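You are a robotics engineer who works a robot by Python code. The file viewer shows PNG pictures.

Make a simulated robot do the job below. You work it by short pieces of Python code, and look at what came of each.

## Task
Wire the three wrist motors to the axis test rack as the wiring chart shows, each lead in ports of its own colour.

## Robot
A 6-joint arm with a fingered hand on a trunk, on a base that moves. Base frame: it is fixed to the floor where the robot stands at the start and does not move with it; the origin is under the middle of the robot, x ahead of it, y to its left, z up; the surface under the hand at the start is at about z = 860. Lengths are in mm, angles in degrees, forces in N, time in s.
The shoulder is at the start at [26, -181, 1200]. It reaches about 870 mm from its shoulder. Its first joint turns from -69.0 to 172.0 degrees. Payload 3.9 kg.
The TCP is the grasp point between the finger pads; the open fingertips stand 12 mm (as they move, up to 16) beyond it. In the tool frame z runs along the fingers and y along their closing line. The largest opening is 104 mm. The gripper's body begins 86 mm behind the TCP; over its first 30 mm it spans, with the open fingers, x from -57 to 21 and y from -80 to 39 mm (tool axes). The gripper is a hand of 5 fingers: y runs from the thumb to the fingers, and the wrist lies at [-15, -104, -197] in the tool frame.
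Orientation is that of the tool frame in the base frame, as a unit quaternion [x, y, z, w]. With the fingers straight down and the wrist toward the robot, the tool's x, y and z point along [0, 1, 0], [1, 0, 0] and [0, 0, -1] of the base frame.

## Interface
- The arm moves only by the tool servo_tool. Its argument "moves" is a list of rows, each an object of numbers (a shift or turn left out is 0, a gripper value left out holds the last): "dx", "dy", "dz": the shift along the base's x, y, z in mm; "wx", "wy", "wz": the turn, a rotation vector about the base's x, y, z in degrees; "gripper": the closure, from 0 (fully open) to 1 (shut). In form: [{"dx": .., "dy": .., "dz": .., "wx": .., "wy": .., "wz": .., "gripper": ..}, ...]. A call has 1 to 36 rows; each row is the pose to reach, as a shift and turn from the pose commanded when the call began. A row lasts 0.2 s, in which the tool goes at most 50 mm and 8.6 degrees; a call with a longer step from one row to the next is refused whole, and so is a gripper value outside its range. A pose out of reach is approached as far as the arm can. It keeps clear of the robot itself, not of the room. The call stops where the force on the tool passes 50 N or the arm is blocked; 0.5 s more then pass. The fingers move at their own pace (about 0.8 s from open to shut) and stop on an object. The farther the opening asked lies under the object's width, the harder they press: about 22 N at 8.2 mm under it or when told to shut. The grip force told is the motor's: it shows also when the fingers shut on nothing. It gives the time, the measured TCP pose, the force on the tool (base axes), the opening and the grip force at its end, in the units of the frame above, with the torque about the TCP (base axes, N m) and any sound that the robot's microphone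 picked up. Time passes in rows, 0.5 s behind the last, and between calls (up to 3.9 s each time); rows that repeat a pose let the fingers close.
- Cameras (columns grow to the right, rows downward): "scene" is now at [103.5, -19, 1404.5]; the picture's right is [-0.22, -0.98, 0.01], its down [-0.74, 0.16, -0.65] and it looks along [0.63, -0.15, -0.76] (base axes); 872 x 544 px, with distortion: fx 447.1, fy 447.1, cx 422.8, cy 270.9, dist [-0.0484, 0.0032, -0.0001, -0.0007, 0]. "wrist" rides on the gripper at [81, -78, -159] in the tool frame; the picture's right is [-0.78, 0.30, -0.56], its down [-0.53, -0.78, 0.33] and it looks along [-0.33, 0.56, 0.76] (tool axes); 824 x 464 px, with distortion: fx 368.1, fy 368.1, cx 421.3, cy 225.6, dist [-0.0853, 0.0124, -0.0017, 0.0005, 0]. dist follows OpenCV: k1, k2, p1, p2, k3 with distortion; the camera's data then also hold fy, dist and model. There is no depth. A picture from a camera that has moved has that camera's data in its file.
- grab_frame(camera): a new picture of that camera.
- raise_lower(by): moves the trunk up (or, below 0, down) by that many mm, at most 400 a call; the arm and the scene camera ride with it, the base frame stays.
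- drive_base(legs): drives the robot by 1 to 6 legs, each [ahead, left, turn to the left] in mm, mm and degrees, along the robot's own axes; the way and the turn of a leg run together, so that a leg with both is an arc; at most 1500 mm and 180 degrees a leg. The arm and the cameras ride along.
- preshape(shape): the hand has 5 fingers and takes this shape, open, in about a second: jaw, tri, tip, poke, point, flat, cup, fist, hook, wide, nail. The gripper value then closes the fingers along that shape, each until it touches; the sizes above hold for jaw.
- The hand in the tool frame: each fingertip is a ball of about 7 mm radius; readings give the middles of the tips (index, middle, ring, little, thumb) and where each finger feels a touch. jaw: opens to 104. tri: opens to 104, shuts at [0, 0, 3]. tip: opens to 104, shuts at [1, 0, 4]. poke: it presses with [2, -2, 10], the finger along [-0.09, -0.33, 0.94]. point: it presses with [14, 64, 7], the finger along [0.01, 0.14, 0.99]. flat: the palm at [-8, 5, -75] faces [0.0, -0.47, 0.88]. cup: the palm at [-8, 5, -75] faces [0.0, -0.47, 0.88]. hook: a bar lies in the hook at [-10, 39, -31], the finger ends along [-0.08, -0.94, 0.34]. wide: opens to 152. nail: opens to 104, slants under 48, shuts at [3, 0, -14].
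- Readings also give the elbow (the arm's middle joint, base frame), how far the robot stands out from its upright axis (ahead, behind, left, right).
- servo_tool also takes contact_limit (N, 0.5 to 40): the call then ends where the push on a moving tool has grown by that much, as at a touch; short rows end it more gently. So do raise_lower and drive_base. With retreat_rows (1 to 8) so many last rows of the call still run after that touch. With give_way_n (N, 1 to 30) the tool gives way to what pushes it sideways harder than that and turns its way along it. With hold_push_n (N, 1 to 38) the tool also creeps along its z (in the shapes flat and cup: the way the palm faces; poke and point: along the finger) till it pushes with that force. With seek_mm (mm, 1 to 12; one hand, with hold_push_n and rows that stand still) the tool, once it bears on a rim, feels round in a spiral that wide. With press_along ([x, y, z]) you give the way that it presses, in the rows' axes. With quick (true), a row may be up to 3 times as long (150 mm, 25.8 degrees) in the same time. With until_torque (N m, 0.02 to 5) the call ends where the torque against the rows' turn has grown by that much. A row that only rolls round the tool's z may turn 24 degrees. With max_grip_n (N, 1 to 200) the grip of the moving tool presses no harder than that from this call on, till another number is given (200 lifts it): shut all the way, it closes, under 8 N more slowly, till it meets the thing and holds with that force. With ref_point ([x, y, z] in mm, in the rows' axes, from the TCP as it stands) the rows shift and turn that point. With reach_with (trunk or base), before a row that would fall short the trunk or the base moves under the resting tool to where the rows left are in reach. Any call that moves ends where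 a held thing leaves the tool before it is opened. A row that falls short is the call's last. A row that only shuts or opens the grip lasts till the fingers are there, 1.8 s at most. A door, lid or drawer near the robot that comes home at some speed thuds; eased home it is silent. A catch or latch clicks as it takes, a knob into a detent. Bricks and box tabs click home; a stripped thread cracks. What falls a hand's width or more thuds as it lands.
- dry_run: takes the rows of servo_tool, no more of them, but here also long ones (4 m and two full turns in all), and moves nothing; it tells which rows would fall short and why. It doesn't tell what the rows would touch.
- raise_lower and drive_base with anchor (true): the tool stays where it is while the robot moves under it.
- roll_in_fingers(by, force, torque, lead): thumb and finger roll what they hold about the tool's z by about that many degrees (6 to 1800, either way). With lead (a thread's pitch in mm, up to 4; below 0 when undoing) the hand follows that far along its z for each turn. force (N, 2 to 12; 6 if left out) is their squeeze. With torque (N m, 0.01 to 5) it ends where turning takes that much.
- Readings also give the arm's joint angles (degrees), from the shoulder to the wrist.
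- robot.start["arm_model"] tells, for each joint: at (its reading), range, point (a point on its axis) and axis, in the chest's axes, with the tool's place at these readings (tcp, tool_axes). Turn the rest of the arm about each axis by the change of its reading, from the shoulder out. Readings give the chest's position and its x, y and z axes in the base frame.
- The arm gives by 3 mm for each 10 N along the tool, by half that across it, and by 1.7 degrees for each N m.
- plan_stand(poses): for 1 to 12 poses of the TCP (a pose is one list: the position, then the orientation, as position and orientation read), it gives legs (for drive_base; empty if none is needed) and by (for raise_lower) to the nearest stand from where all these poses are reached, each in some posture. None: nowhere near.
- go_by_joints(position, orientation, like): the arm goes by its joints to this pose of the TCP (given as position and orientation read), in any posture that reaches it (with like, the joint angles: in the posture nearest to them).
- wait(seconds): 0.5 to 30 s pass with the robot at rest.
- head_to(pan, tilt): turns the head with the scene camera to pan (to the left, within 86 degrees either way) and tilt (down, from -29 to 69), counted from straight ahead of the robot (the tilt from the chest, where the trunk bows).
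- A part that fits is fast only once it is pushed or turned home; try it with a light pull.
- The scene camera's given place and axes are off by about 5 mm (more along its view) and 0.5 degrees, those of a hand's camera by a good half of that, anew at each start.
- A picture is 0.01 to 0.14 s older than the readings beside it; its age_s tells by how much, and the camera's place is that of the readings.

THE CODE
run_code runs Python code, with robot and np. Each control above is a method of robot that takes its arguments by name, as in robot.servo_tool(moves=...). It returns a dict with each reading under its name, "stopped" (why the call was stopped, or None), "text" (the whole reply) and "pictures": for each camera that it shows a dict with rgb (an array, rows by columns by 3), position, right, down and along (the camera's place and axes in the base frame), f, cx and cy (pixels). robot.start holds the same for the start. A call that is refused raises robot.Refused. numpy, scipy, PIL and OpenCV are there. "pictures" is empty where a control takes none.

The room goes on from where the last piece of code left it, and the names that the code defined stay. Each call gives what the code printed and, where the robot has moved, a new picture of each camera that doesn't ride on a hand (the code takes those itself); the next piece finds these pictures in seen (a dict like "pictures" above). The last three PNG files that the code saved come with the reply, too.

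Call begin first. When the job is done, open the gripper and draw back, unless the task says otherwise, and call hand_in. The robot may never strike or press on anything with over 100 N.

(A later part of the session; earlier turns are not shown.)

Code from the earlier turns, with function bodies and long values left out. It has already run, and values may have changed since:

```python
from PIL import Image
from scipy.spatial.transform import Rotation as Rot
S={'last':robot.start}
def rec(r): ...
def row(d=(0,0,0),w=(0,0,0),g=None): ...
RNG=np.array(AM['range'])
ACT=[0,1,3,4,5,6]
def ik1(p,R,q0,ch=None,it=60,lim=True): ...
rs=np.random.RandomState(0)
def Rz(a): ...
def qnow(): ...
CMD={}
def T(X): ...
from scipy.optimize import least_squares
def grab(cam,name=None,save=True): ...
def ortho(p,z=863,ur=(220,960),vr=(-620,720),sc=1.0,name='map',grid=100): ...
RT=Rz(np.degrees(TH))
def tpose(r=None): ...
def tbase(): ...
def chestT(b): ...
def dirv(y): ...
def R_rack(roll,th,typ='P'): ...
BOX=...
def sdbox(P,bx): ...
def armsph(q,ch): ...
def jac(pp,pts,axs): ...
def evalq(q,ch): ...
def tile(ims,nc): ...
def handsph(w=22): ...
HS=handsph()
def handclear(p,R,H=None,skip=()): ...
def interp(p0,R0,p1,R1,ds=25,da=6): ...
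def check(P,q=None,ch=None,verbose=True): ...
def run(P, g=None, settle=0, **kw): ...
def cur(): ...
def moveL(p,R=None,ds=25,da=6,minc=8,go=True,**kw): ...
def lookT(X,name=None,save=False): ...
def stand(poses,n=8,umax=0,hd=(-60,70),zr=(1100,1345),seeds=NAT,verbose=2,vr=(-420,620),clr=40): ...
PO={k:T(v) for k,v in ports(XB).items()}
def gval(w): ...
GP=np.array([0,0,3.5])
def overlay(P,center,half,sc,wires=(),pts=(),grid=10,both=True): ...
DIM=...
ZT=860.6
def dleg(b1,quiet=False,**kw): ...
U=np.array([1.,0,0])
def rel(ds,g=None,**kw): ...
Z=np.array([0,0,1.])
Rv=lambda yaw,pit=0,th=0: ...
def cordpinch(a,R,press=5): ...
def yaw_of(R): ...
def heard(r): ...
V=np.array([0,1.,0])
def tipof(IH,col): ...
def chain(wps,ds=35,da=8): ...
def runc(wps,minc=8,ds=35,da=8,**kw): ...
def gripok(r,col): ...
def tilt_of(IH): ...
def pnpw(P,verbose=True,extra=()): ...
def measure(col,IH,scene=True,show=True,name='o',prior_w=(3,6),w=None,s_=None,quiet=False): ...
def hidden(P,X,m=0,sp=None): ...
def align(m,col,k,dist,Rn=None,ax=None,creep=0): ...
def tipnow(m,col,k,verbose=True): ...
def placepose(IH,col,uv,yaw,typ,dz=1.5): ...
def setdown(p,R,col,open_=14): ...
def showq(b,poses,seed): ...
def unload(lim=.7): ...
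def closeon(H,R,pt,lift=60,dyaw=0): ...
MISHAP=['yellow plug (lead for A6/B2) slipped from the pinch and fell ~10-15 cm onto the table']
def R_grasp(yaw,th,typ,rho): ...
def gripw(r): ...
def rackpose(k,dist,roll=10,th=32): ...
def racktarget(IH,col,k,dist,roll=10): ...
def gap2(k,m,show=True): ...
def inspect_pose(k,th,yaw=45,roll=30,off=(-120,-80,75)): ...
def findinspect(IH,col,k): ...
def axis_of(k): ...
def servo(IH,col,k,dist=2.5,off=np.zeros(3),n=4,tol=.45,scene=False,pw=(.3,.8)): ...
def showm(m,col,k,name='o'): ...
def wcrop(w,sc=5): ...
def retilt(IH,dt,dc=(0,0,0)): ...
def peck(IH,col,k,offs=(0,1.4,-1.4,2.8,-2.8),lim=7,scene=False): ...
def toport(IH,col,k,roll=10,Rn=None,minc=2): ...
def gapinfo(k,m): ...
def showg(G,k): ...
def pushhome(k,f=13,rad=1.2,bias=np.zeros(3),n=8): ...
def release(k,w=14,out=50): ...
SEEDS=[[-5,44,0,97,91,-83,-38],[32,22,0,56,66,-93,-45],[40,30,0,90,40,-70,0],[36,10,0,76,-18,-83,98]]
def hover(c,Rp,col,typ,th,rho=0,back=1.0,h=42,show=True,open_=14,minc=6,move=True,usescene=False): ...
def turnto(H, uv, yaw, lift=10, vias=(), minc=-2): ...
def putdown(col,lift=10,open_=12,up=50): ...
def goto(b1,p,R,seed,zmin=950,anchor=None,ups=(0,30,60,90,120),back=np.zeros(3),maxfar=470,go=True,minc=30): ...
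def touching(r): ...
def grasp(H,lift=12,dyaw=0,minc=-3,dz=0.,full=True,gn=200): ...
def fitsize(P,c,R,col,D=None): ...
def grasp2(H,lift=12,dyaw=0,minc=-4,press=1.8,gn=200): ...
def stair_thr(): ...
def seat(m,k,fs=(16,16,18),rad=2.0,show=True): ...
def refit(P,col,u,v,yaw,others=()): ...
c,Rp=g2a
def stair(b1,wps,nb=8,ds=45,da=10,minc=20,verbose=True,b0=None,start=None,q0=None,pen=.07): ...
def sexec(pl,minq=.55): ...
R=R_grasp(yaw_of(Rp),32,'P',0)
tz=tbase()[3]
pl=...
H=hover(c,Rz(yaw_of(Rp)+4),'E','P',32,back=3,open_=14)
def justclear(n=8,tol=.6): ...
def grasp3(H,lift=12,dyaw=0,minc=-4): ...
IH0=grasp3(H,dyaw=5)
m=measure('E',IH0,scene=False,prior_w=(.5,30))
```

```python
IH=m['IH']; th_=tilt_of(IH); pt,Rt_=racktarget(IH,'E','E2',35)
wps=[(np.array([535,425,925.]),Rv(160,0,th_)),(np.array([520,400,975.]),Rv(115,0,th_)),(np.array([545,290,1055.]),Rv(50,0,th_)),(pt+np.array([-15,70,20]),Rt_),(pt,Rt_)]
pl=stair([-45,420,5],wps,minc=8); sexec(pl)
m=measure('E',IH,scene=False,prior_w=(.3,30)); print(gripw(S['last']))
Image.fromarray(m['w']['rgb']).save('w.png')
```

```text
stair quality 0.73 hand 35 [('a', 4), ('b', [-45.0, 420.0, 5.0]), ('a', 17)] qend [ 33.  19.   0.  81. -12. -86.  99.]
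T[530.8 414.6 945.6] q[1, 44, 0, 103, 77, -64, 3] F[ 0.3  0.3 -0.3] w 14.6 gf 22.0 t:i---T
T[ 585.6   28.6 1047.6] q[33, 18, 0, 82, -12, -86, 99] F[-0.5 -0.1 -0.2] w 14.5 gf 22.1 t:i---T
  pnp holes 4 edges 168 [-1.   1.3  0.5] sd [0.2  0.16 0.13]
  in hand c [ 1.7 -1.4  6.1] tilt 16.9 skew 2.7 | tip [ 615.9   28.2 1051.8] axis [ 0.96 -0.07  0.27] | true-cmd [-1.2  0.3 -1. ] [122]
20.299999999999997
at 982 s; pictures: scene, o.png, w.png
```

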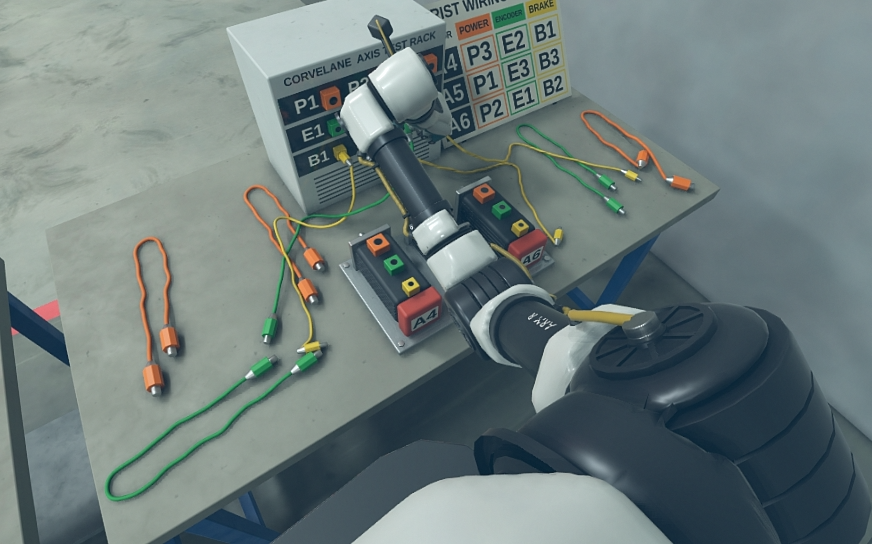

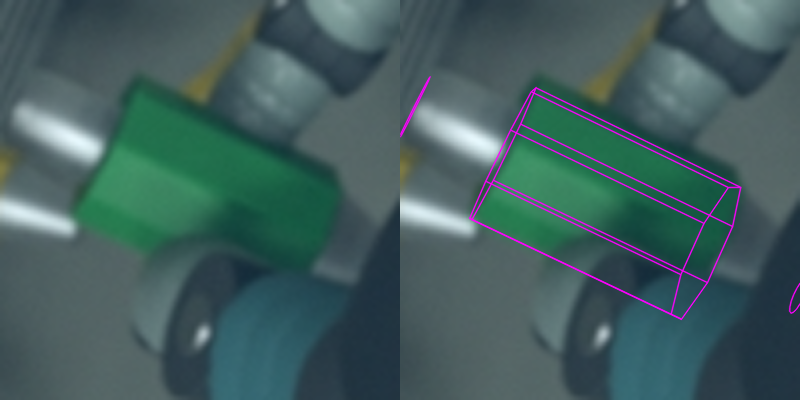

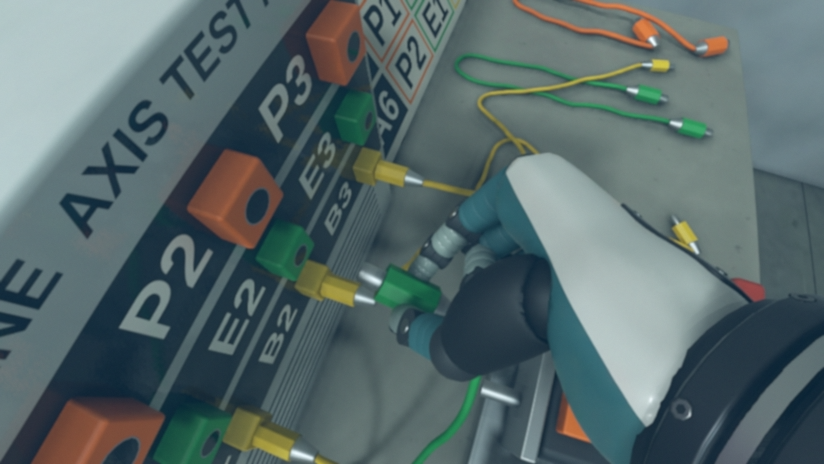

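```python
IH=m['IH']
for i in range(3):
    r=rec(robot.wait(seconds=.5)); print(r['clock']); m=measure('E',IH,scene=False,prior_w=(.3,30),show=(i==2),quiet=True); IH=m['IH']
for th in (8,12,16):
    for roll in (0,15,30,45,60): 
        R=R_rack(roll,th); print(th,roll,handclear(PO['E2']-U*17-R@GP,R),end=' | ')
    print()
```

```text
986.3
  in hand c [ 0.7 -0.7  7.3] tilt 11.5 skew 2.8 | tip [ 615.    27.3 1052.6] axis [ 0.93 -0.09  0.35] | true-cmd [-1.1  0.3 -1.1] [115]
988.1
  in hand c [-0.2 -0.1  8.4] tilt 11.9 skew 3.6 | tip [ 614.9   26.5 1050.8] axis [ 0.93 -0.1   0.34] | true-cmd [-1.1  0.3 -1.1] [115]
989.0
  in hand c [-0.6  0.2  9.1] tilt 11.4 skew 3.5 | tip [ 614.9   26.4 1050.2] axis [ 0.93 -0.1   0.35] | true-cmd [-1.1  0.3 -1. ] [105]
8 0 (5.4, 'rackports', 3) | 8 15 (5.4, 'rackports', 3) | 8 30 (5.4, 'rackports', 3) | 8 45 (5.4, 'rackports', 3) | 8 60 (4.8, 'rackports', 13) | 
12 0 (6.6, 'rackports', 2) | 12 15 (6.6, 'rackports', 2) | 12 30 (6.6, 'rackports', 2) | 12 45 (6.6, 'rackports', 2) | 12 60 (6.6, 'rackports', 2) | 
16 0 (7.7, 'rackports', 2) | 16 15 (7.7, 'rackports', 2) | 16 30 (7.7, 'rackports', 2) | 16 45 (7.7, 'rackports', 2) | 16 60 (7.7, 'rackports', 2) |
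at 989 s; pictures: scene, o.png
```

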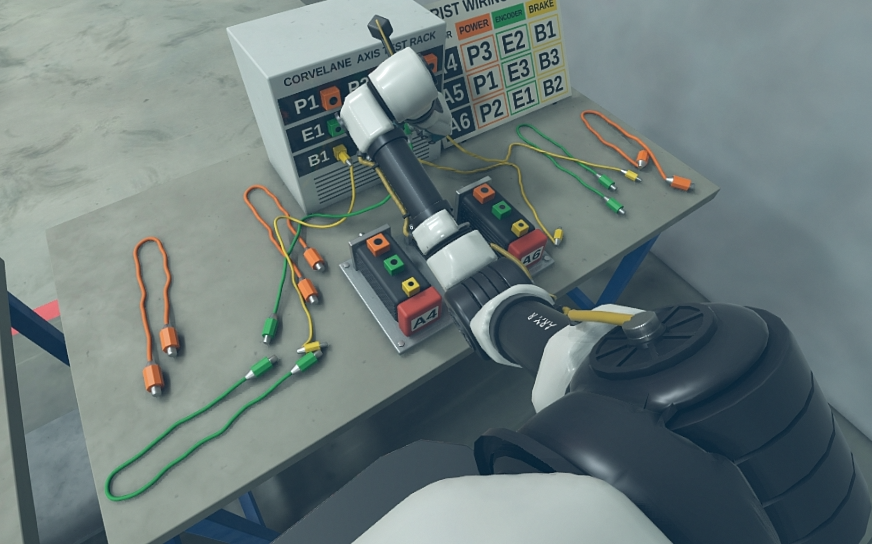

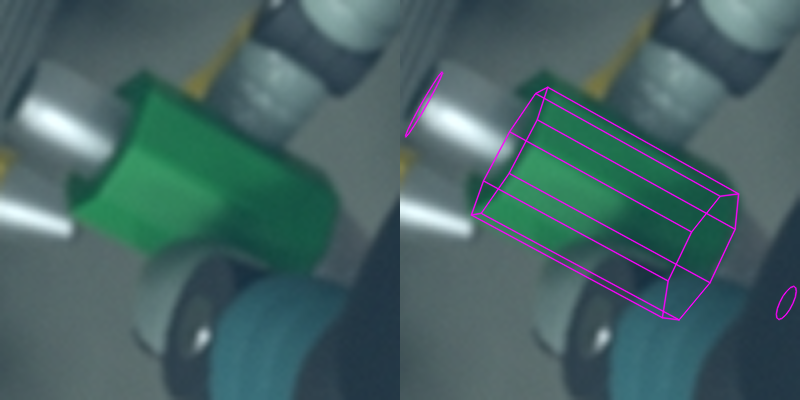

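```python
wps=[(np.array([570,100,1075.]),R_rack(5,20)),(np.array([545,290,1055.]),Rv(50,0,15)),(np.array([560,410,975.]),Rv(105,0,10)),(np.array([600,450,915.]),Rv(130,0,8))]
P=chain(wps,48,8.4); print(check(P)[0]); ok,wv,hc,q,j=check(P); assert ok and wv['cl']>10 and wv['sc']>45 and hc[0]>10
r=run(P)
r=rel([-Z*z for z in np.linspace(4,41,12)],contact_limit=4.)
Image.fromarray(wcrop(grab('wrist','w',False))).save('o.png')
```

```text
check ok True {'m': 7.12, 'cl': 110.18, 'sc': 135.19, 'sv': 0.19} hand (44.0, 'table', 0) jump 17 qend [ 50. -12.   0.  42.  17. -62. -29.]
True
check ok True {'m': 7.12, 'cl': 110.18, 'sc': 135.19, 'sv': 0.19} hand (44.0, 'table', 0) jump 17 qend [ 50. -12.   0.  42.  17. -62. -29.]
  !! off by 229.3 mm 83.4 deg
T[ 546.1  277.9 1056.6] q[32, -13, 0, 94, -31, -89, 47] F[-1.6  0.2 -0.3] w 14.4 gf 21.9 t:i---T
  out of reach, approached as far as the arm can: row 9 (row 9: the arm would meet the robot's body; short by 13.0 mm and 3.0 degrees)
T[ 545.3  278.1 1034.5] q[29, -13, 0, 92, -31, -86, 49] F[-0.3  0.2 -0.3] w 14.4 gf 21.7 t:i---T
  out of reach, approached as far as the arm can: row 8 (row 8: the arm would meet the robot's body; short by 5.0 mm and 0.0 degrees)
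at 994 s; pictures: scene, o.png
```

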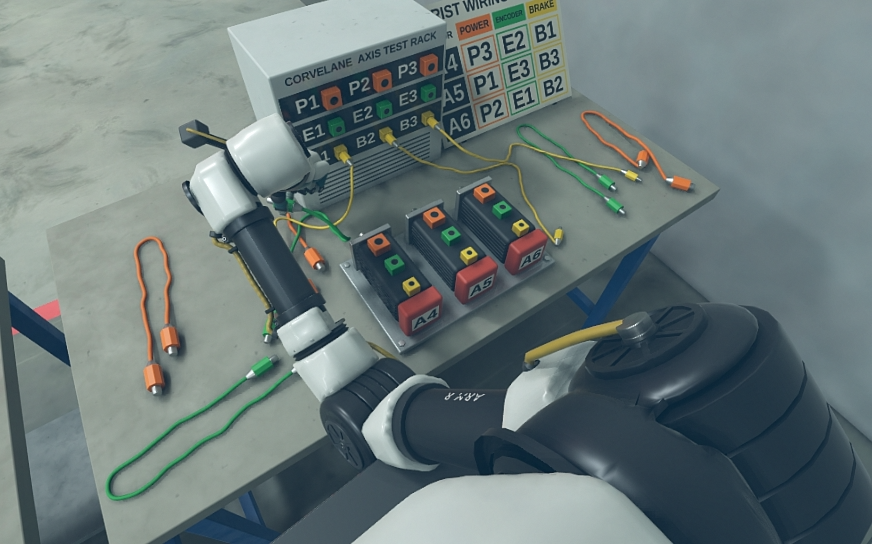

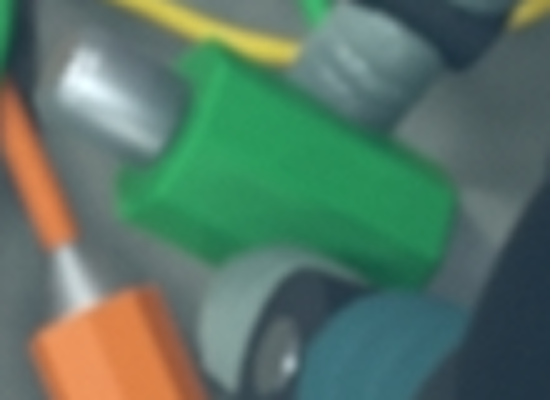

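```python
_evalq=evalq
def evalq(q,ch):
    e=_evalq(q,ch); e['m']=min(e['m'],1.5*(q[1]+3+.33*(q[0]-4))); return e
dleg([-45,440,28],anchor=True)
wps=[(np.array([560,410,975.]),Rv(105,0,10)),(np.array([600,450,915.]),Rv(140,0,8))]
P=chain(wps,48,8.4); ok,wv,hc,q,j=check(P); assert ok and wv['cl']>10 and wv['m']>3 and hc[0]>10
r=run(P); assert np.linalg.norm(tpose()[0]-wps[-1][0])<10
r=rel([-Z*z for z in np.linspace(4,41,12)],contact_limit=4.)
Image.fromarray(wcrop(grab('wrist','w',False))).save('o.png')
```

```text
base [ -47.8  442.4   27.8 1338.7] err [-2.8  2.4 -0.2] T[ 544.2  276.1 1033.6] q[10, 28, 0, 115, -3, -100, 77] F[-0.1 -0.3  0.6] w 14.9 gf 21.9 t:i---T
check ok True {'m': 19.65, 'cl': 82.81, 'sc': 142.77, 'sv': 0.28} hand (44.0, 'table', 0) jump 10 qend [ 31.  17.   0.  73.  38. -74. -25.]
T[601.1 452.2 916. ] q[31, 18, 0, 74, 38, -75, -24] F[ 0.6  1.1 -1.3] w 14.8 gf 21.7 t:i---T
T[600.2 451.9 875. ] q[31, 16, 0, 67, 39, -69, -29] F[0.1 0.6 1.1] w 14.3 gf 21.7 t:i---T
at 1004 s; pictures: scene, o.png
```

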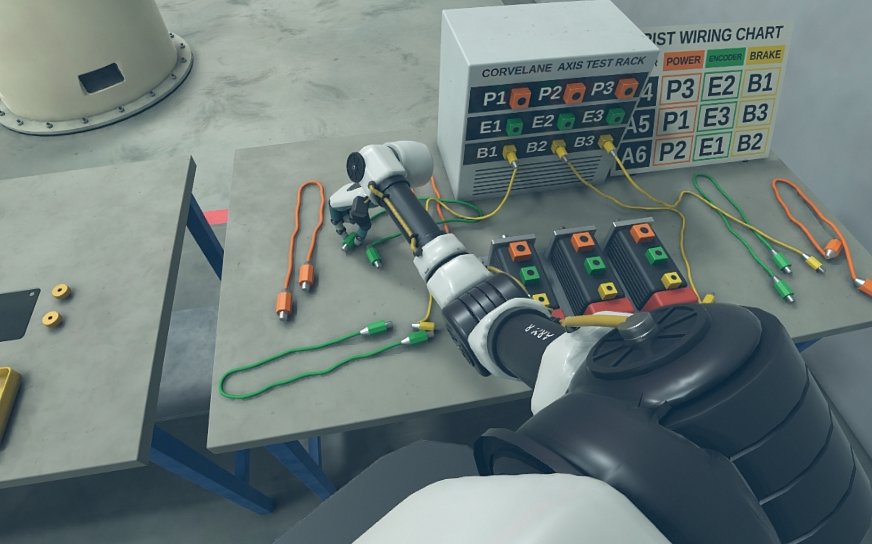

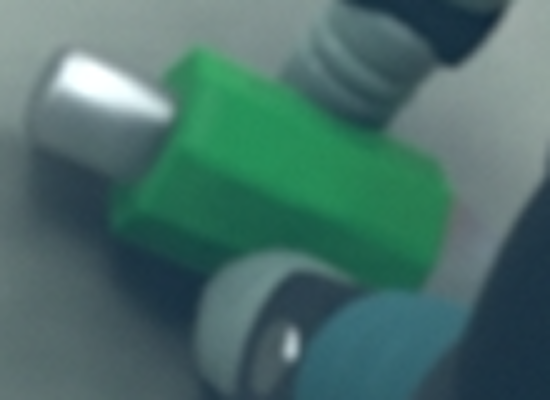

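```python
r=rel([-Z*1.5]*2,contact_limit=3.); r=rel([Z*0]*3,g=gval(33)); rel([Z*5,Z*15,Z*35,Z*70])
r=rec(robot.preshape(shape='tri'))
for w_ in (36,26,18):
    r=rec(robot.servo_tool(moves=[dict(gripper=gval(w_))]*3)); tp=[]
    for i in range(3): r=rec(robot.wait(seconds=.5)); tp.append(np.array(r['fingertips']))
    print(w_,r['grip_width'],np.round(np.mean(tp,0),1).tolist())
r=rec(robot.servo_tool(moves=[dict(gripper=gval(33))]*2))
w=grab('wrist','w'); s=lookT(np.array([560,380,870]),'s',False)
im=ortho(s,z=866,ur=(240,940),vr=(100,700),sc=1.1,name='map',grid=50)
```

```text
T[599.9 451.9 874.5] q[31, 16, 0, 67, 39, -69, -29] F[-0.5  0.7  2.3] w 14.3 gf 22.1 t:i---T
T[601.7 452.2 874.3] q[31, 16, 0, 67, 39, -69, -29] F[ 0.3 -0.3 -1. ] w 33.8 gf 0.0 mF[-0.1 -0.   0.8]
T[599.6 453.3 943.6] q[31, 18, 0, 78, 38, -79, -22] F[0.3 0.3 0.3] w 33.8 gf 0.0
36 34.4 [[8.5, 24.1, 3.7], [-9.2, 24.2, 3.9], [-24.8, -7.2, -55.3], [-36.0, -7.6, -62.4], [-0.3, -26.3, 3.0]]
26 23.2 [[8.4, 20.3, 3.8], [-8.9, 19.4, 3.8], [-24.8, -7.2, -55.3], [-37.2, -8.3, -62.5], [0.0, -20.1, 2.7]]
18 14.3 [[8.3, 15.3, 3.5], [-9.3, 14.9, 3.3], [-24.8, -7.2, -55.3], [-36.2, -8.5, -60.8], [0.3, -16.1, 2.5]]
at 1019 s; pictures: scene, w.png, map.png
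```

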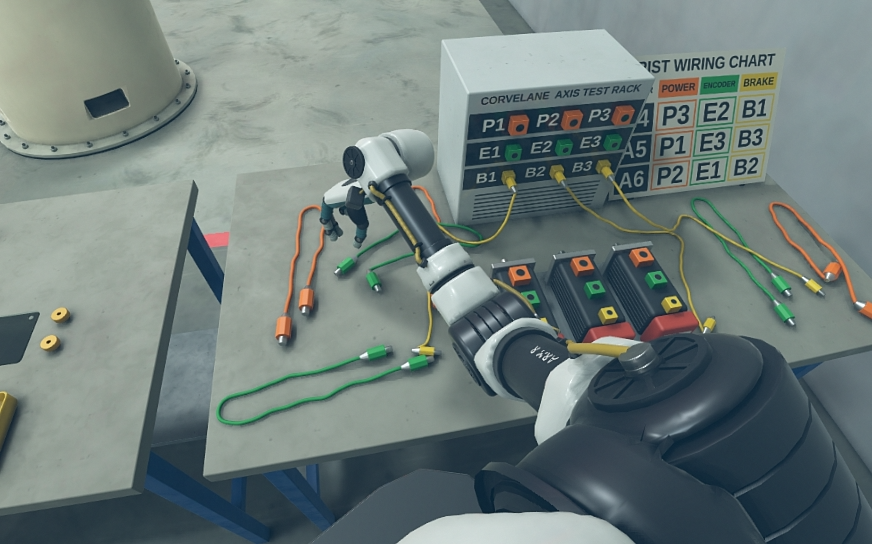

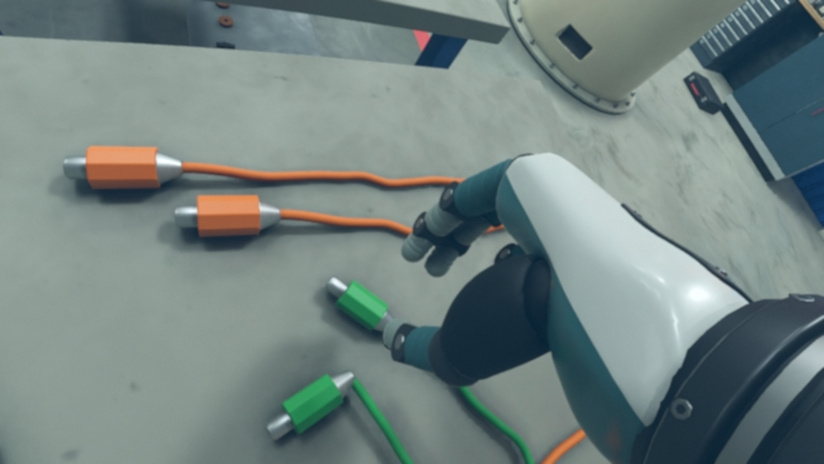

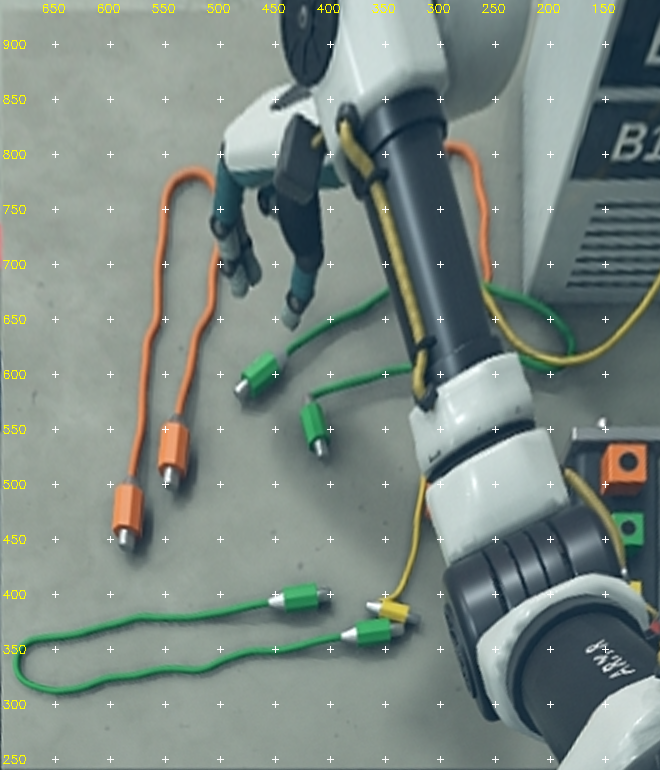

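```python
print(np.round(HS[:15]).tolist())
g2a=refit(w,'E',602,462,130); c,Rp=g2a
R=R_grasp(yaw_of(Rp),12,'P',0); showq(tbase(),[(c+Z*4,R)],qnow())
for k_ in ('E2','E1'):
    ps=[rackpose(k_,35,10,12),rackpose(k_,-13,10,12)]; stand(ps,n=4,verbose=1,seeds=[[36,10,0,76,-18,-83,98]])
```

```text
[[0.0, 18.0, 4.0, 8.0], [2.0, 22.0, -4.0, 8.0], [4.0, 26.0, -12.0, 9.0], [6.0, 36.0, -33.0, 10.0], [7.0, 34.0, -48.0, 11.0], [9.0, 32.0, -62.0, 11.0], [10.0, 30.0, -77.0, 12.0], [0.0, -18.0, 3.0, 8.0], [0.0, -24.0, -6.0, 8.0], [1.0, -29.0, -16.0, 10.0], [3.0, -38.0, -50.0, 13.0], [5.0, -35.0, -64.0, 14.0], [6.0, -33.0, -79.0, 16.0], [8.0, -30.0, -93.0, 17.0], [2.0, -33.0, -33.0, 10.0]]
  fit E [600.1 464.2 870.5] axis [-0.64  0.77 -0.01] yaw 129.5 n [118] mad 0.08 sd [0.26 0.11 0.61 0.84 0.23]
   True [ 29.  15.   0.  67.  35. -65. -17.] {'m': 37.76, 'cl': 98.48, 'sc': 187.8, 'sv': 0.32, 'det': -1.23}
  cost 1.4 base [  -0.  456.   -3. 1345.]
       [ 49.  11.   0.  61. -18. -95.  81.] {'m': 20.37, 'cl': 75.93, 'sc': 244.34, 'sv': 0.33, 'det': -1.46}
       [ 61.   9.   0.  38. -21. -84.  84.] {'m': 31.12, 'cl': 36.4, 'sc': 272.52, 'sv': 0.2, 'det': -1.1}
  cost 1.9 base [ -29.  520.    2. 1345.]
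       [ 48.  13.   0.  61. -18. -96.  85.] {'m': 18.82, 'cl': 81.51, 'sc': 247.89, 'sv': 0.33, 'det': -1.43}
       [ 61.  11.   0.  37. -21. -85.  88.] {'m': 30.11, 'cl': 36.38, 'sc': 276.59, 'sv': 0.19, 'det': -1.06}
at 1019 s; pictures: none, as the robot has not moved
```

```python
HS_TIP=HS.copy()
def trify(H):
    H=H.copy(); H[:7,0]+=np.array([8.4,7,5.5,4,3,1.5,0]); M=H[:7].copy(); M[:,0]-=17.7; return np.vstack([H,M])
HS=trify(HS_TIP)
def occ_spheres(P):
    if 'tcp' not in P: return None
    p,R=P['tcp']; p,R=T(p),RT.T@R; t=P['tips']; w=abs(t[0][1]-t[4][1])-15
    H=handsph(w)
    if t[1][2]>-20: H=trify(H); H[-7,:3]=t[1]
    H[0,:3]=t[0]; H[7,:3]=t[4]; H=H[np.linalg.norm(H[:,:3]-[85,-87,-171],axis=1)>50] if P['rgb'].shape[1]==824 else H
    return np.c_[H[:,:3]@R.T+p,H[:,3]]
print(handclear(*rackpose('E2',-13,10,12)),handclear(*rackpose('E2',-13,10,15)))
tz=tbase()[3]
for b in ([5,470,10,tz],[5,440,14,tz],[5,500,8,tz]):
    q=showq(b,[(c+Z*4,R)],qnow())
    wps=[(np.array([580,455,930.]),Rv(120,0,12)),(np.array([560,400,990.]),Rv(85,0,12)),(np.array([560,280,1060.]),Rv(35,0,12)),(rackpose('E2',50,10,12)[0]+Z*15+V*60,R_rack(10,12)),rackpose('E2',35,10,12),rackpose('E2',-13,10,12)]
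    stair(b,wps,b0=b,start=(c+Z*15,R),q0=q,minc=-8,nb=1)
```

```text
(-1.4, 'rackports', 0) (-1.3, 'rackports', 0)
   True [ 32.  -3.   0.  66.  25. -71. -27.] {'m': 13.85, 'cl': 98.5, 'sc': 157.63, 'sv': 0.34, 'det': -1.37}
  stair: none; reached (1.1904761904761905, (4, 1, 1)) 22
   True [ 31.  -3.   0.  69.  23. -70. -23.] {'m': 13.92, 'cl': 98.49, 'sc': 150.48, 'sv': 0.36, 'det': -1.38}
  stair: none; reached (1.1904761904761905, (4, 1, 1)) 22
   True [ 33.  -2.   0.  65.  27. -72. -29.] {'m': 16.32, 'cl': 98.49, 'sc': 162.3, 'sv': 0.33, 'det': -1.36}
  stair quality 0.34 hand -1 [('b', [5.0, 500.0, 8.0]), ('a', 21)] qend [ 50.  27.   0.  54.  -7. -91.  83.]
at 1019 s; pictures: none, as the robot has not moved
```

```python
def stand(poses,n=4,umax=5,hd=(-60,80),zr=(1150,1342),seeds=None,verbose=1,vr=(-420,1000),clr=35,near=None):
    out=[];k=len(poses); seeds=seeds or SEEDS
    if np.isscalar(zr): zr=(zr-.5,zr+.5)
    for it in range(n):
        q0=np.array(seeds[it%len(seeds)],float)+(rs.randn(7)*10 if it>=len(seeds) else 0)
        b0=np.array([umax-50,np.clip(poses[0][0][1]+rs.uniform(-100,350),vr[0]+1,vr[1]-1),rs.uniform(max(hd[0],-20),min(hd[1],50)),zr[1]-.1])
        def res(x):
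            ch=chestT(x[:4]); o=[]
            for j,(p,R) in enumerate(poses):
                q=np.insert(x[4+6*j:10+6*j],2,0); P,r,(pp,RR,pts,axs)=armsph(q,ch)
                o+=[(pp-p)/2,np.degrees(Rot.from_matrix(RR@R.T).as_rotvec())*2]
                mg=np.minimum(q-RNG[:,0],RNG[:,1]-q)[ACT]; o.append(np.maximum(28-mg,0)/8); o.append([max(0,14-(q[1]+3+.33*(q[0]-4)))/4])
                o.append([max(0,clr-min((sdbox(P[:-2],b)-r[:-2]).min() for b in BOX.values()))/8])
                Pc=(P[3:]-ch[0])@ch[1]; o.append([max(0,110-(sdbox(Pc,([-150,-130,-400],[130,130,300]))-r[3:]).min())/16])
                J=jac(pp,pts,axs); o.append([max(0,.25-np.linalg.svd(J)[1][-1]*-np.sign(np.linalg.det(J)))*15,max(0,q[5]+30)/5])
                if j: o.append((x[4+6*j:10+6*j]-x[6*j-2:4+6*j])/200)
            o.append([x[2]/100]+[max(0,345-np.hypot(x[0]-a,x[1]-b))/4 for a,b in ((290,652),(290,-545),(295,840))])
            if near is not None: o.append((x[:3]-np.array(near[:3]))/[300,300,60])
            return np.concatenate(o)
        lo=np.r_[-450,vr[0],hd[0],zr[0],np.tile(RNG[ACT,0],k)];hi=np.r_[umax,vr[1],hd[1],zr[1],np.tile(RNG[ACT,1],k)]
        qs=[];q=q0
        for p,R in poses: q,_=ik1(p,R,q,chestT(b0),25); qs.append(q[ACT])
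        x0=np.clip(np.r_[b0,np.concatenate(qs)],lo+.01,hi-.01)
        s=least_squares(res,x0,bounds=(lo,hi),x_scale=np.r_[5,5,1,5,np.ones(6*k)],max_nfev=40,ftol=1e-3)
        out.append((s.cost,s.x))
    out.sort(key=lambda t:t[0]); c,x=out[0]; qs=[np.insert(x[4+6*j:10+6*j],2,0) for j in range(k)]
    if verbose:
        print('  cost %.1f base'%c,np.round(x[:4]))
        for q in qs: e=evalq(q,chestT(x[:4])); print('      ',np.round(q).astype(int).tolist(),'m %.0f cl %.0f sc %.0f sv %.2f det %.1f'%tuple(e[a] for a in ('m','cl','sc','sv','det')))
    return x[:4],qs,c
bS,qs,_=stand([(c+Z*4,R),wps[1],wps[2],wps[4],wps[5]],zr=tz)
bS2,qs2,_=stand([wps[1],wps[2],wps[4],wps[5]],zr=tz)
```

```text
cost 2.8 base [ -27.  516.   13. 1340.]
       [36, 6, 0, 60, 33, -69, -30] m 29 cl 98 sc 188 sv 0.28 det -1.2
       [21, 4, 0, 101, 3, -83, 22] m 19 cl 126 sc 116 sv 0.44 det -1.1
       [27, 9, 0, 100, -21, -100, 61] m 15 cl 130 sc 154 sv 0.42 det -1.1
       [39, 38, 0, 65, 4, -95, 86] m 20 cl 80 sc 296 sv 0.26 det -1.0
       [55, 33, 0, 41, -6, -84, 83] m 31 cl 36 sc 313 sv 0.17 det -0.9
  cost 2.8 base [ -27.  516.   13. 1340.]
       [21, 4, 0, 101, 3, -83, 22] m 19 cl 126 sc 116 sv 0.43 det -1.1
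       [27, 10, 0, 100, -21, -100, 61] m 15 cl 129 sc 154 sv 0.42 det -1.1
       [39, 38, 0, 65, 4, -95, 86] m 20 cl 80 sc 296 sv 0.26 det -1.0
       [55, 33, 0, 42, -6, -84, 83] m 31 cl 36 sc 313 sv 0.17 det -0.9
at 1019 s; pictures: none, as the robot has not moved
```

```python
def grasp3(H,lift=12,dyaw=0,minc=-4):
    col=H['col']; W=DIM[col]['W']; y=yaw_of(H['R']); R=R_grasp(y+dyaw,H['th'],H['typ'],H['rho']); gp=np.r_[H['c'][:2],ZT+W/2]-dirv(y)*H['back']; pt=gp-R@GP-H['off']
    tri_=S['last']['shape']=='tri'; zt=871.3+(1.2 if tri_ else 0); pt[2]=zt+8
    runc([(np.r_[pt[:2],max(pt[2],min(cur()[0][2],pt[2]+20))],R),(pt,R)],ds=15,minc=minc,settle=1)
    r=rel([-Z*z for z in np.linspace(1.5,8,6)]+[-Z*8],contact_limit=2.5); print('   ',r.get('touch'))
    assert tpose()[0][2]<zt+4.2,'contact too high'
    zc=tpose()[0][2]
    if col=='P' and not tri_: rel([Z*(874.6-zc)]*2)
    else: justclear(tol={'B':.6,'E':.8,'P':1.6}[col])
    pz=tpose(); r=rel([Z*0]*3,g=1.0,max_grip_n=200); gw=[gripw(r)]
    p,Rt=tpose(); cc=R.T@(np.r_[H['c'][:2],ZT+W/2]-np.r_[(pt+H['off'])[:2],(p[2]+pz[0][2])/2-.5]); cc[1]=-.3; IH=(cc,R.T@Rz(dyaw+y))
    r=rel([Z*z for z in (3,8,lift,lift,lift)]); gw.append(gripw(r))
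    for i in range(2): gw.append(gripw(rec(robot.wait(seconds=.5))))
    print('  IH',np.round(cc,1),'touch widths',np.round([g or 0 for g in gw],1),S['last'].get('touch'))
    H['held']=None not in gw and np.mean(gw)>W-1.2; H['ok']=H['held'] and r['grasp_force']>18
    return IH
dleg([-12,505,12],anchor=True)
H=hover(c,Rp,'E','P',12,back=3.5,open_=14)
IH0=grasp3(H); print(H['ok'])
m=measure('E',IH0,scene=False,prior_w=(.5,30))
```

```text
base [ -11.1  505.8   11.9 1339.6] err [ 0.9  0.8 -0.1] T[602.3 449.1 944.7] q[36, 5, 0, 75, 32, -84, -33] F[ 0.1 -0.4  0.5] w 28.8 gf 0.1
check ok True {'m': 23.28, 'cl': 109.52, 'sc': 158.0, 'sv': 0.38} hand (42.6, 'table', 45) jump 5 qend [ 30.   4.   0.  78.  30. -79. -23.]
T[580.  458.7 914.8] q[29, 4, 0, 79, 30, -79, -22] F[ 0.4  0.6 -0.2] w 28.9 gf 0.0 mF[ 0.1  0.2 -0.2]
  fit E [596.6 464.  870. ] axis [-0.61  0.79 -0.08] yaw 128.0 n [156] mad 0.37 sd [0.08 0.08 0.03 0.63 0.38]
  cam-cmd [-3.4  1.6 -0.3] shift [-3.5 -0.2  0. ]
check ok True {'m': 23.84, 'cl': 104.43, 'sc': 165.96, 'sv': 0.33} hand (7.6, 'table', 45) jump 6 qend [ 33.   4.   0.  66.  30. -71. -26.]
T[600.2 460.8 880.2] q[33, 3, 0, 67, 30, -72, -26] F[-0.2  0.5  0. ] w 28.9 gf 0.0
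T[602.3 461.7 874.6] q[33, 3, 0, 66, 30, -70, -26] F[-0.3 -0.  -0.2] w 28.7 gf 0.0
  STOPPED: stopped in row 7: the force on the tool changed by as much as was asked; the commanded pos t:-m---
    [None, [-12.2, 21.1, 12.8], None, None, None]
  clear at 875.0 (touch 874.5)
T[603.  460.8 875.1] q[33, 4, 0, 66, 30, -71, -26] F[-0.3 -1.   0.6] w 11.9 gf 21.8 t:im--T mF[0.  0.  0.2]
T[601.8 459.4 887.5] q[33, 4, 0, 68, 29, -73, -25] F[-0.1  0.6 -0.2] w 11.8 gf 22.1 t:im--T mF[ 0.  -0.2  0.1]
  IH [ 3.2 -0.3  5.4] touch widths [18.3 19.  19.3 18.4] [[7.8, 9.0, 4.2], [-10.1, 9.8, 3.3], None, None, [-0.3, -9.4, 3.3]]
True
  pnp holes 0 edges 0 [0. 0. 0.] sd [1. 1. 1.]
  in hand c [ 4.6 -0.9  3.9] tilt 15.3 skew -3.3 | tip [578.8 483.6 882.6] axis [-0.66  0.75 -0.06] | true-cmd [-0.5 -0.3 -0.5] [160]
at 1036 s; pictures: scene, o.png
```

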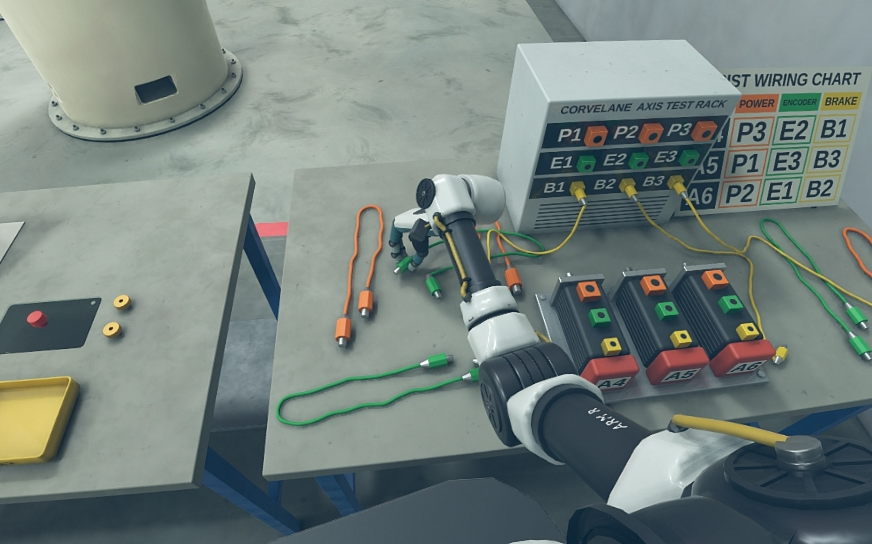

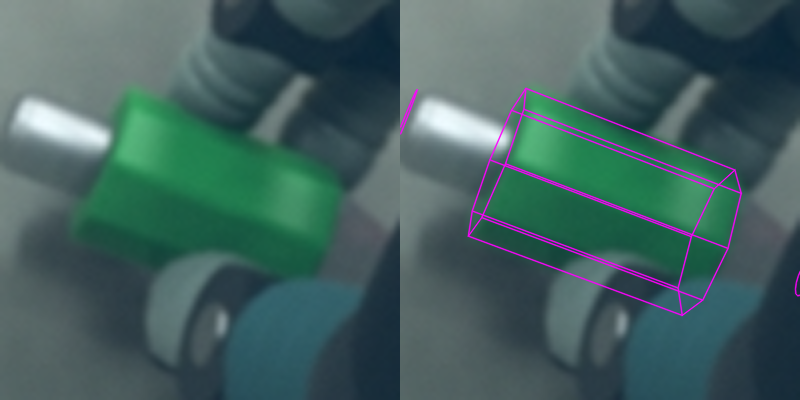

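```python
IH=m['IH']; th_=13; pt,Rt_=racktarget(IH,'E','E2',35)
wps=[(np.array([580,455,930.]),Rv(120,0,12)),(np.array([560,400,990.]),Rv(85,0,12)),(np.array([560,280,1060.]),Rv(35,0,12)),(pt+np.array([-15,70,20]),Rt_),(pt,Rt_)]
P=chain(wps,48,8.4); ok,wv,hc,q,j=check(P); assert ok and wv['cl']>10 and wv['m']>3 and hc[0]>8
r=run(P); assert np.linalg.norm(tpose()[0]-wps[-1][0])<10 and not r['stopped']
ims=[]
for i in range(3):
    m=measure('E',IH,scene=False,prior_w=(.3,30),show=(i==2),quiet=True); ims.append(wcrop(m['w'],4.5))
    if i<2: r=rec(robot.wait(seconds=1))
print(r['touch']); Image.fromarray(tile(ims,3)).save('o2.png')
```

```text
check ok True {'m': 4.67, 'cl': 86.05, 'sc': 101.45, 'sv': 0.28} hand (43.6, 'B2plug', 0) jump 16 qend [ 33.  38.   0.  75.   5. -99.  94.]
T[ 583.9   27.8 1047.5] q[32, 38, 0, 76, 5, -100, 94] F[ 0.5  0.  -0.6] w 11.8 gf 21.8 t:im--T
  in hand c [ 4.8 -1.4  4.6] tilt 13.0 skew -1.0 | tip [ 618.3   28.6 1045. ] axis [ 1.   -0.04  0.03] | true-cmd [ 0.2  0.8 -1.6] [118]
  in hand c [ 4.8 -1.5  4.6] tilt 13.0 skew -0.9 | tip [ 618.3   28.3 1044.4] axis [ 1.   -0.05  0.03] | true-cmd [ 0.3  0.6 -2.2] [116]
  in hand c [ 4.8 -1.5  4.6] tilt 13.2 skew -0.9 | tip [ 618.3   28.4 1044.4] axis [ 1.   -0.04  0.03] | true-cmd [ 0.3  0.6 -2.1] [116]
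[[7.5, 9.4, 4.7], [-10.3, 9.0, 2.7], None, None, [0.4, -10.3, 3.8]]
at 1042 s; pictures: scene, o.png, o2.png
```

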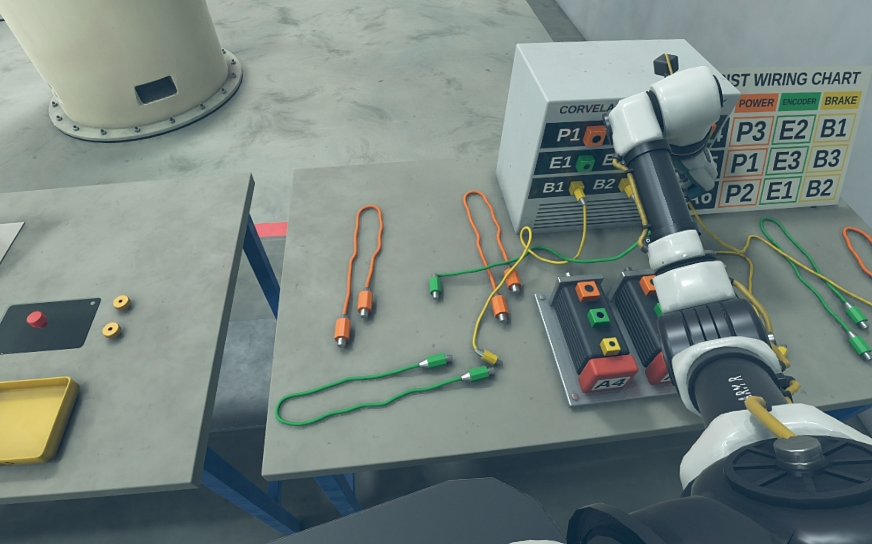

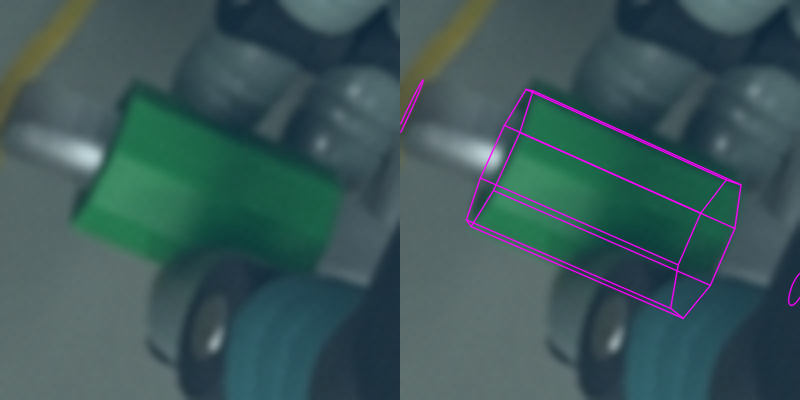

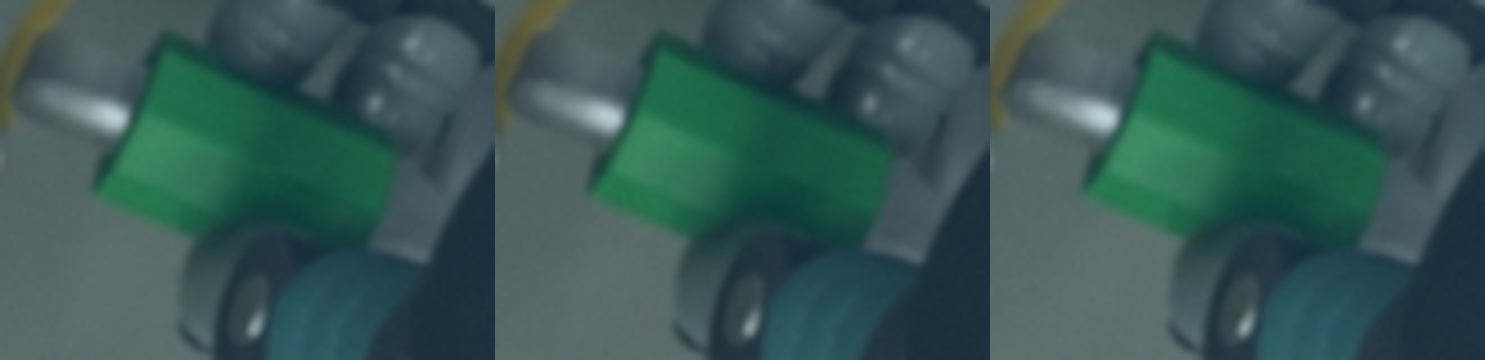

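```python
IH=retilt(m['IH'],-1.5)
m=measure('E',IH,scene=False,prior_w=(.15,.3),show=False)
p,R=align(m,'E','E2',4); moveL(p,R,ds=12,settle=1,minc=2)
m,ok=peck(IH,'E','E2',offs=(0,-1.4,1.4,-2.8,2.8))
if ok: sn,G=seat(m,'E2')
else: showm(m,'E','E2')
```

```text
pnp holes 1 edges 92 [-0.2  0.7  0.9] sd [0.17 0.16 0.15]
  in hand c [ 4.9 -1.3  4.6] tilt 12.2 skew -1.2 | tip [ 618.4   28.3 1044.9] axis [ 1.   -0.04  0.05] | true-cmd [ 0.3  0.6 -2. ] [105]
check ok True {'m': 16.57, 'cl': 56.08, 'sc': 283.44, 'sv': 0.26} hand (21.4, 'rackports', 0) jump 5 qend [ 44.  34.   0.  61.  -2. -95.  86.]
T[ 614.5   26.4 1050.8] q[43, 34, 0, 63, -1, -96, 86] F[ 0.3 -0.3 -0.1] w 11.3 gf 21.8 t:im--T
  in hand c [ 4.1 -1.3  4.2] tilt 13.0 skew -2.0 | tip [ 647.3   30.  1047.4] axis [ 1.    0.02 -0.01] | true-cmd [-0.2  1.8 -0.7] [78]
   err [-2.9  1.6  1.2]
T[ 617.7   26.4 1050. ] q[44, 34, 0, 61, -2, -95, 86] F[ 0.4  0.4 -0.5] w 11.3 gf 22.5 t:im--T
  in hand c [ 4.3 -1.5  4.4] tilt 12.5 skew -2.7 | tip [ 650.2   29.1 1046.2] axis [ 1.    0.03 -0.  ] | true-cmd [-0.4  1.5 -1.1] [59]
   err [-0.   0.7  0.1]
T[ 617.5   26.5 1050.2] q[44, 34, 0, 61, -2, -95, 86] F[ 0.3 -0.3 -0.6] w 11.3 gf 21.9 t:im--T
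  in hand c [ 4.3 -1.3  4.3] tilt 12.6 skew -2.9 | tip [ 650.1   29.2 1046.4] axis [ 1.    0.03 -0.  ] | true-cmd [-0.6  2.1 -0.9] [65]
   err [-0.2  0.7  0.3]
T[ 618.2   25.8 1049.5] q[44, 34, 0, 61, -2, -95, 86] F[ 0.3 -0.3  0.2] w 11.3 gf 22.2 t:im--T
  in hand c [ 4.3 -1.3  4.3] tilt 12.6 skew -2.8 | tip [ 650.8   28.4 1046.2] axis [ 1.    0.03 -0.  ] | true-cmd [ 0.1  1.8 -1. ] [61]
   err [ 0.5 -0.1  0.1]
T[ 625.1   25.5 1051.6] q[46, 33, 0, 57, -3, -93, 85] F[-4.5 -1.3  0.4] w 11.2 gf 22.4 t:im--T
  tip-port [ 4.9 -0.8  0.9]
  PECK 0 depth 4.9 []
  gap 10.7 axis [ 0.99 -0.09 -0.09] body off [ 0.  -0.1  2.2] in hand [ 2.4 -3.2  2.3] [39]
T[ 627.1   26.2 1049.6] q[47, 33, 0, 55, -4, -93, 85] F[-8.9  1.   0.8] w 11.3 gf 22.4 t:im--T
  gap 6.8 axis [1.   0.06 0.06] body off [ 0.  -1.7 -1. ] in hand [ 3.4 -1.2  4.6] [22]
T[ 628.7   26.4 1050.1] q[48, 33, 0, 55, -4, -92, 85] F[-8.2 -1.2  1.9] w 12.2 gf 22.7 t:im--T
  gap 6.5 axis [ 0.91 -0.42  0.06] body off [ 0.   9.9 -1.4] in hand [  1.3 -11.5   7.3] [8]
T[ 630.5   21.7 1050.6] q[49, 33, 0, 53, -4, -92, 84] F[-7.5  4.   2.5] w 10.1 gf 22.1
  STOPPED: stopped in row 5: the force on the tool changed by as much as was asked; the commanded pos t:im--T
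  gap 5.7 axis [ 1.    0.1  -0.01] body off [ 0.  -2.4  0.3] in hand [ 2.  -3.3  4.2] [8]
T[ 630.3   22.9 1049.4] q[50, 32, 0, 51, -4, -91, 84] F[-15.8   4.2   2.8] w 10.3 gf 21.8 t:im--T
   []
  gap 4.4 axis [ 0.75 -0.66 -0.07] body off [ 0.  17.3  1.7] in hand [  2.  -22.6   6. ] [23]
T[ 638.1   16.5 1049.9] q[53, 33, 0, 45, -5, -88, 83] F[-13.   15.4   5.3] w 8.2 gf 22.4 t:im--T
   []
  gap 0.4 axis [ 0.88  0.48 -0.  ] body off [ 0. -9.  0.] in hand [-0.4 -1.8  3.5] [0]
  SEAT E2 snap False gap 0.4
at 1057 s; pictures: scene, o.png
```

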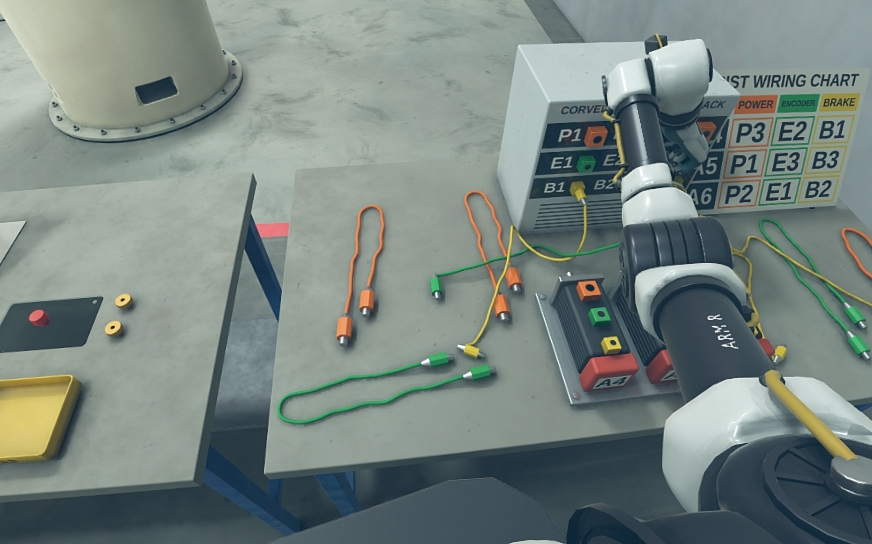

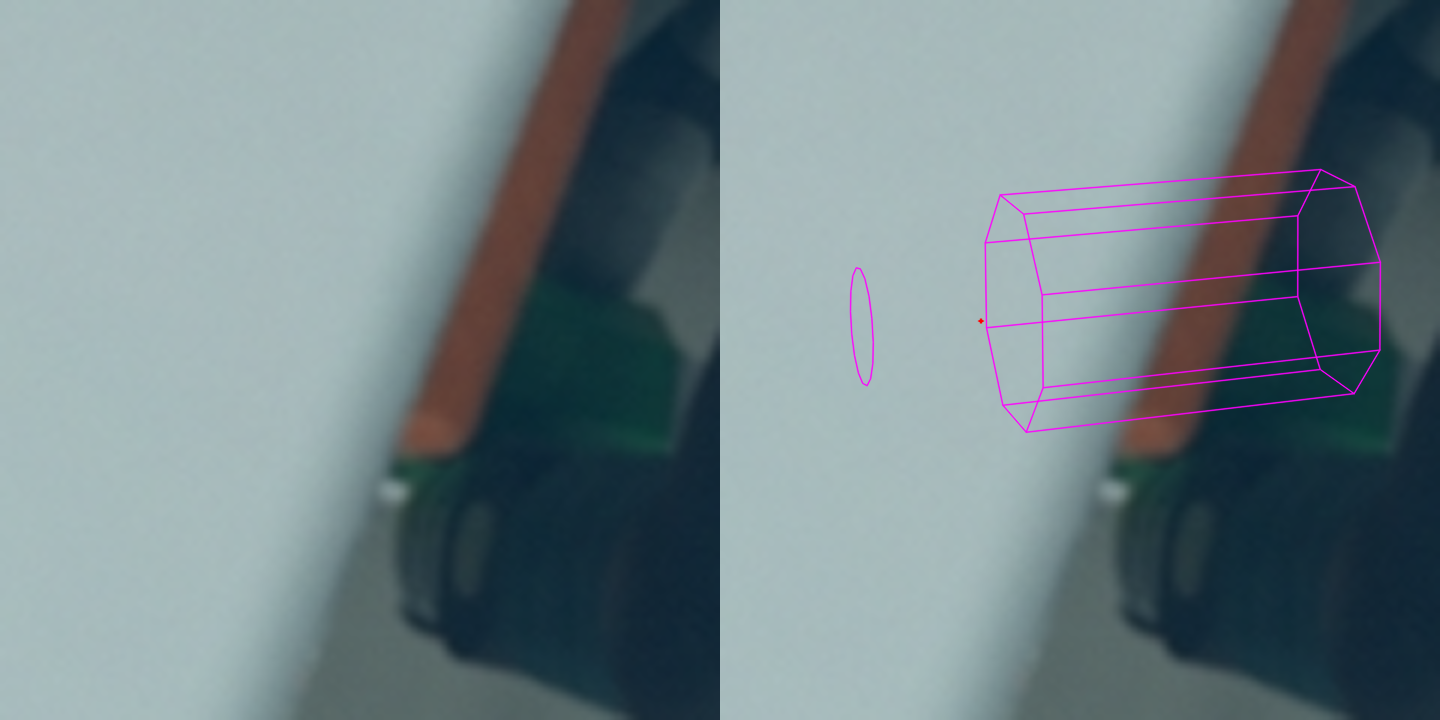

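```python
MISHAP.append('pressed ~15 N sideways on the half-inserted green plug in E2 for a few seconds (false camera fit)')
r=rel([np.array([-1.5,3,0]),np.array([-3,6,0]),np.array([-3,6,0]),np.array([-3,6,0])]); print(heard(r))
for i in range(3):
    r=rec(robot.wait(seconds=.5)); F=RT.T@r['mean force']; print(np.round(F,1),r.get('touch'))
    if np.hypot(F[1],F[2])<1.5: break
    r=rel([np.array([0,F[1]*.35,F[2]*.3])]*2); print(heard(r))
w=grab('wrist','w'); s=lookT(PO['E2'],'s',False); print(tpose()[0])
Image.fromarray(tile(overlay(s,PO['E2'],45,6,grid=0)[:1]+[wcrop(w,5)],2)).save('o.png')
```

```text
T[ 637.7   17.4 1051.3] q[52, 33, 0, 48, -5, -89, 83] F[-6.8  6.2  5.1] w 8.2 gf 22.0 t:im--T mF[-7.7  7.5  6.5]
[]
[-7.5  6.5  6. ] [[7.8, 2.1, 2.3], [-8.9, 4.2, 0.3], None, None, [-8.6, -16.1, 3.4]]
T[ 637.6   18.5 1051.5] q[52, 32, 0, 48, -5, -89, 83] F[-7.7  4.2  3.4] w 8.3 gf 21.6 t:im--T
[]
[-7.2  3.5  2.9] [[7.4, 2.9, 4.5], [-9.2, 4.6, 2.4], None, None, [-8.7, -15.1, 3.3]]
T[ 637.6   19.1 1051.8] q[52, 32, 0, 48, -5, -90, 84] F[-6.8  2.4  1.6] w 8.5 gf 22.5 t:im--T
[]
[-6.9  2.2  2.3] [[7.0, 3.4, 4.7], [-10.2, 6.0, 1.6], None, None, [-9.1, -13.8, 3.0]]
T[ 636.7   20.2 1051.7] q[52, 32, 0, 49, -5, -90, 84] F[-5.5  2.2  0.8] w 8.9 gf 21.9 t:im--T
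[]
[ 636.87   20.39 1051.8 ]
at 1062 s; pictures: scene, w.png, o.png
```

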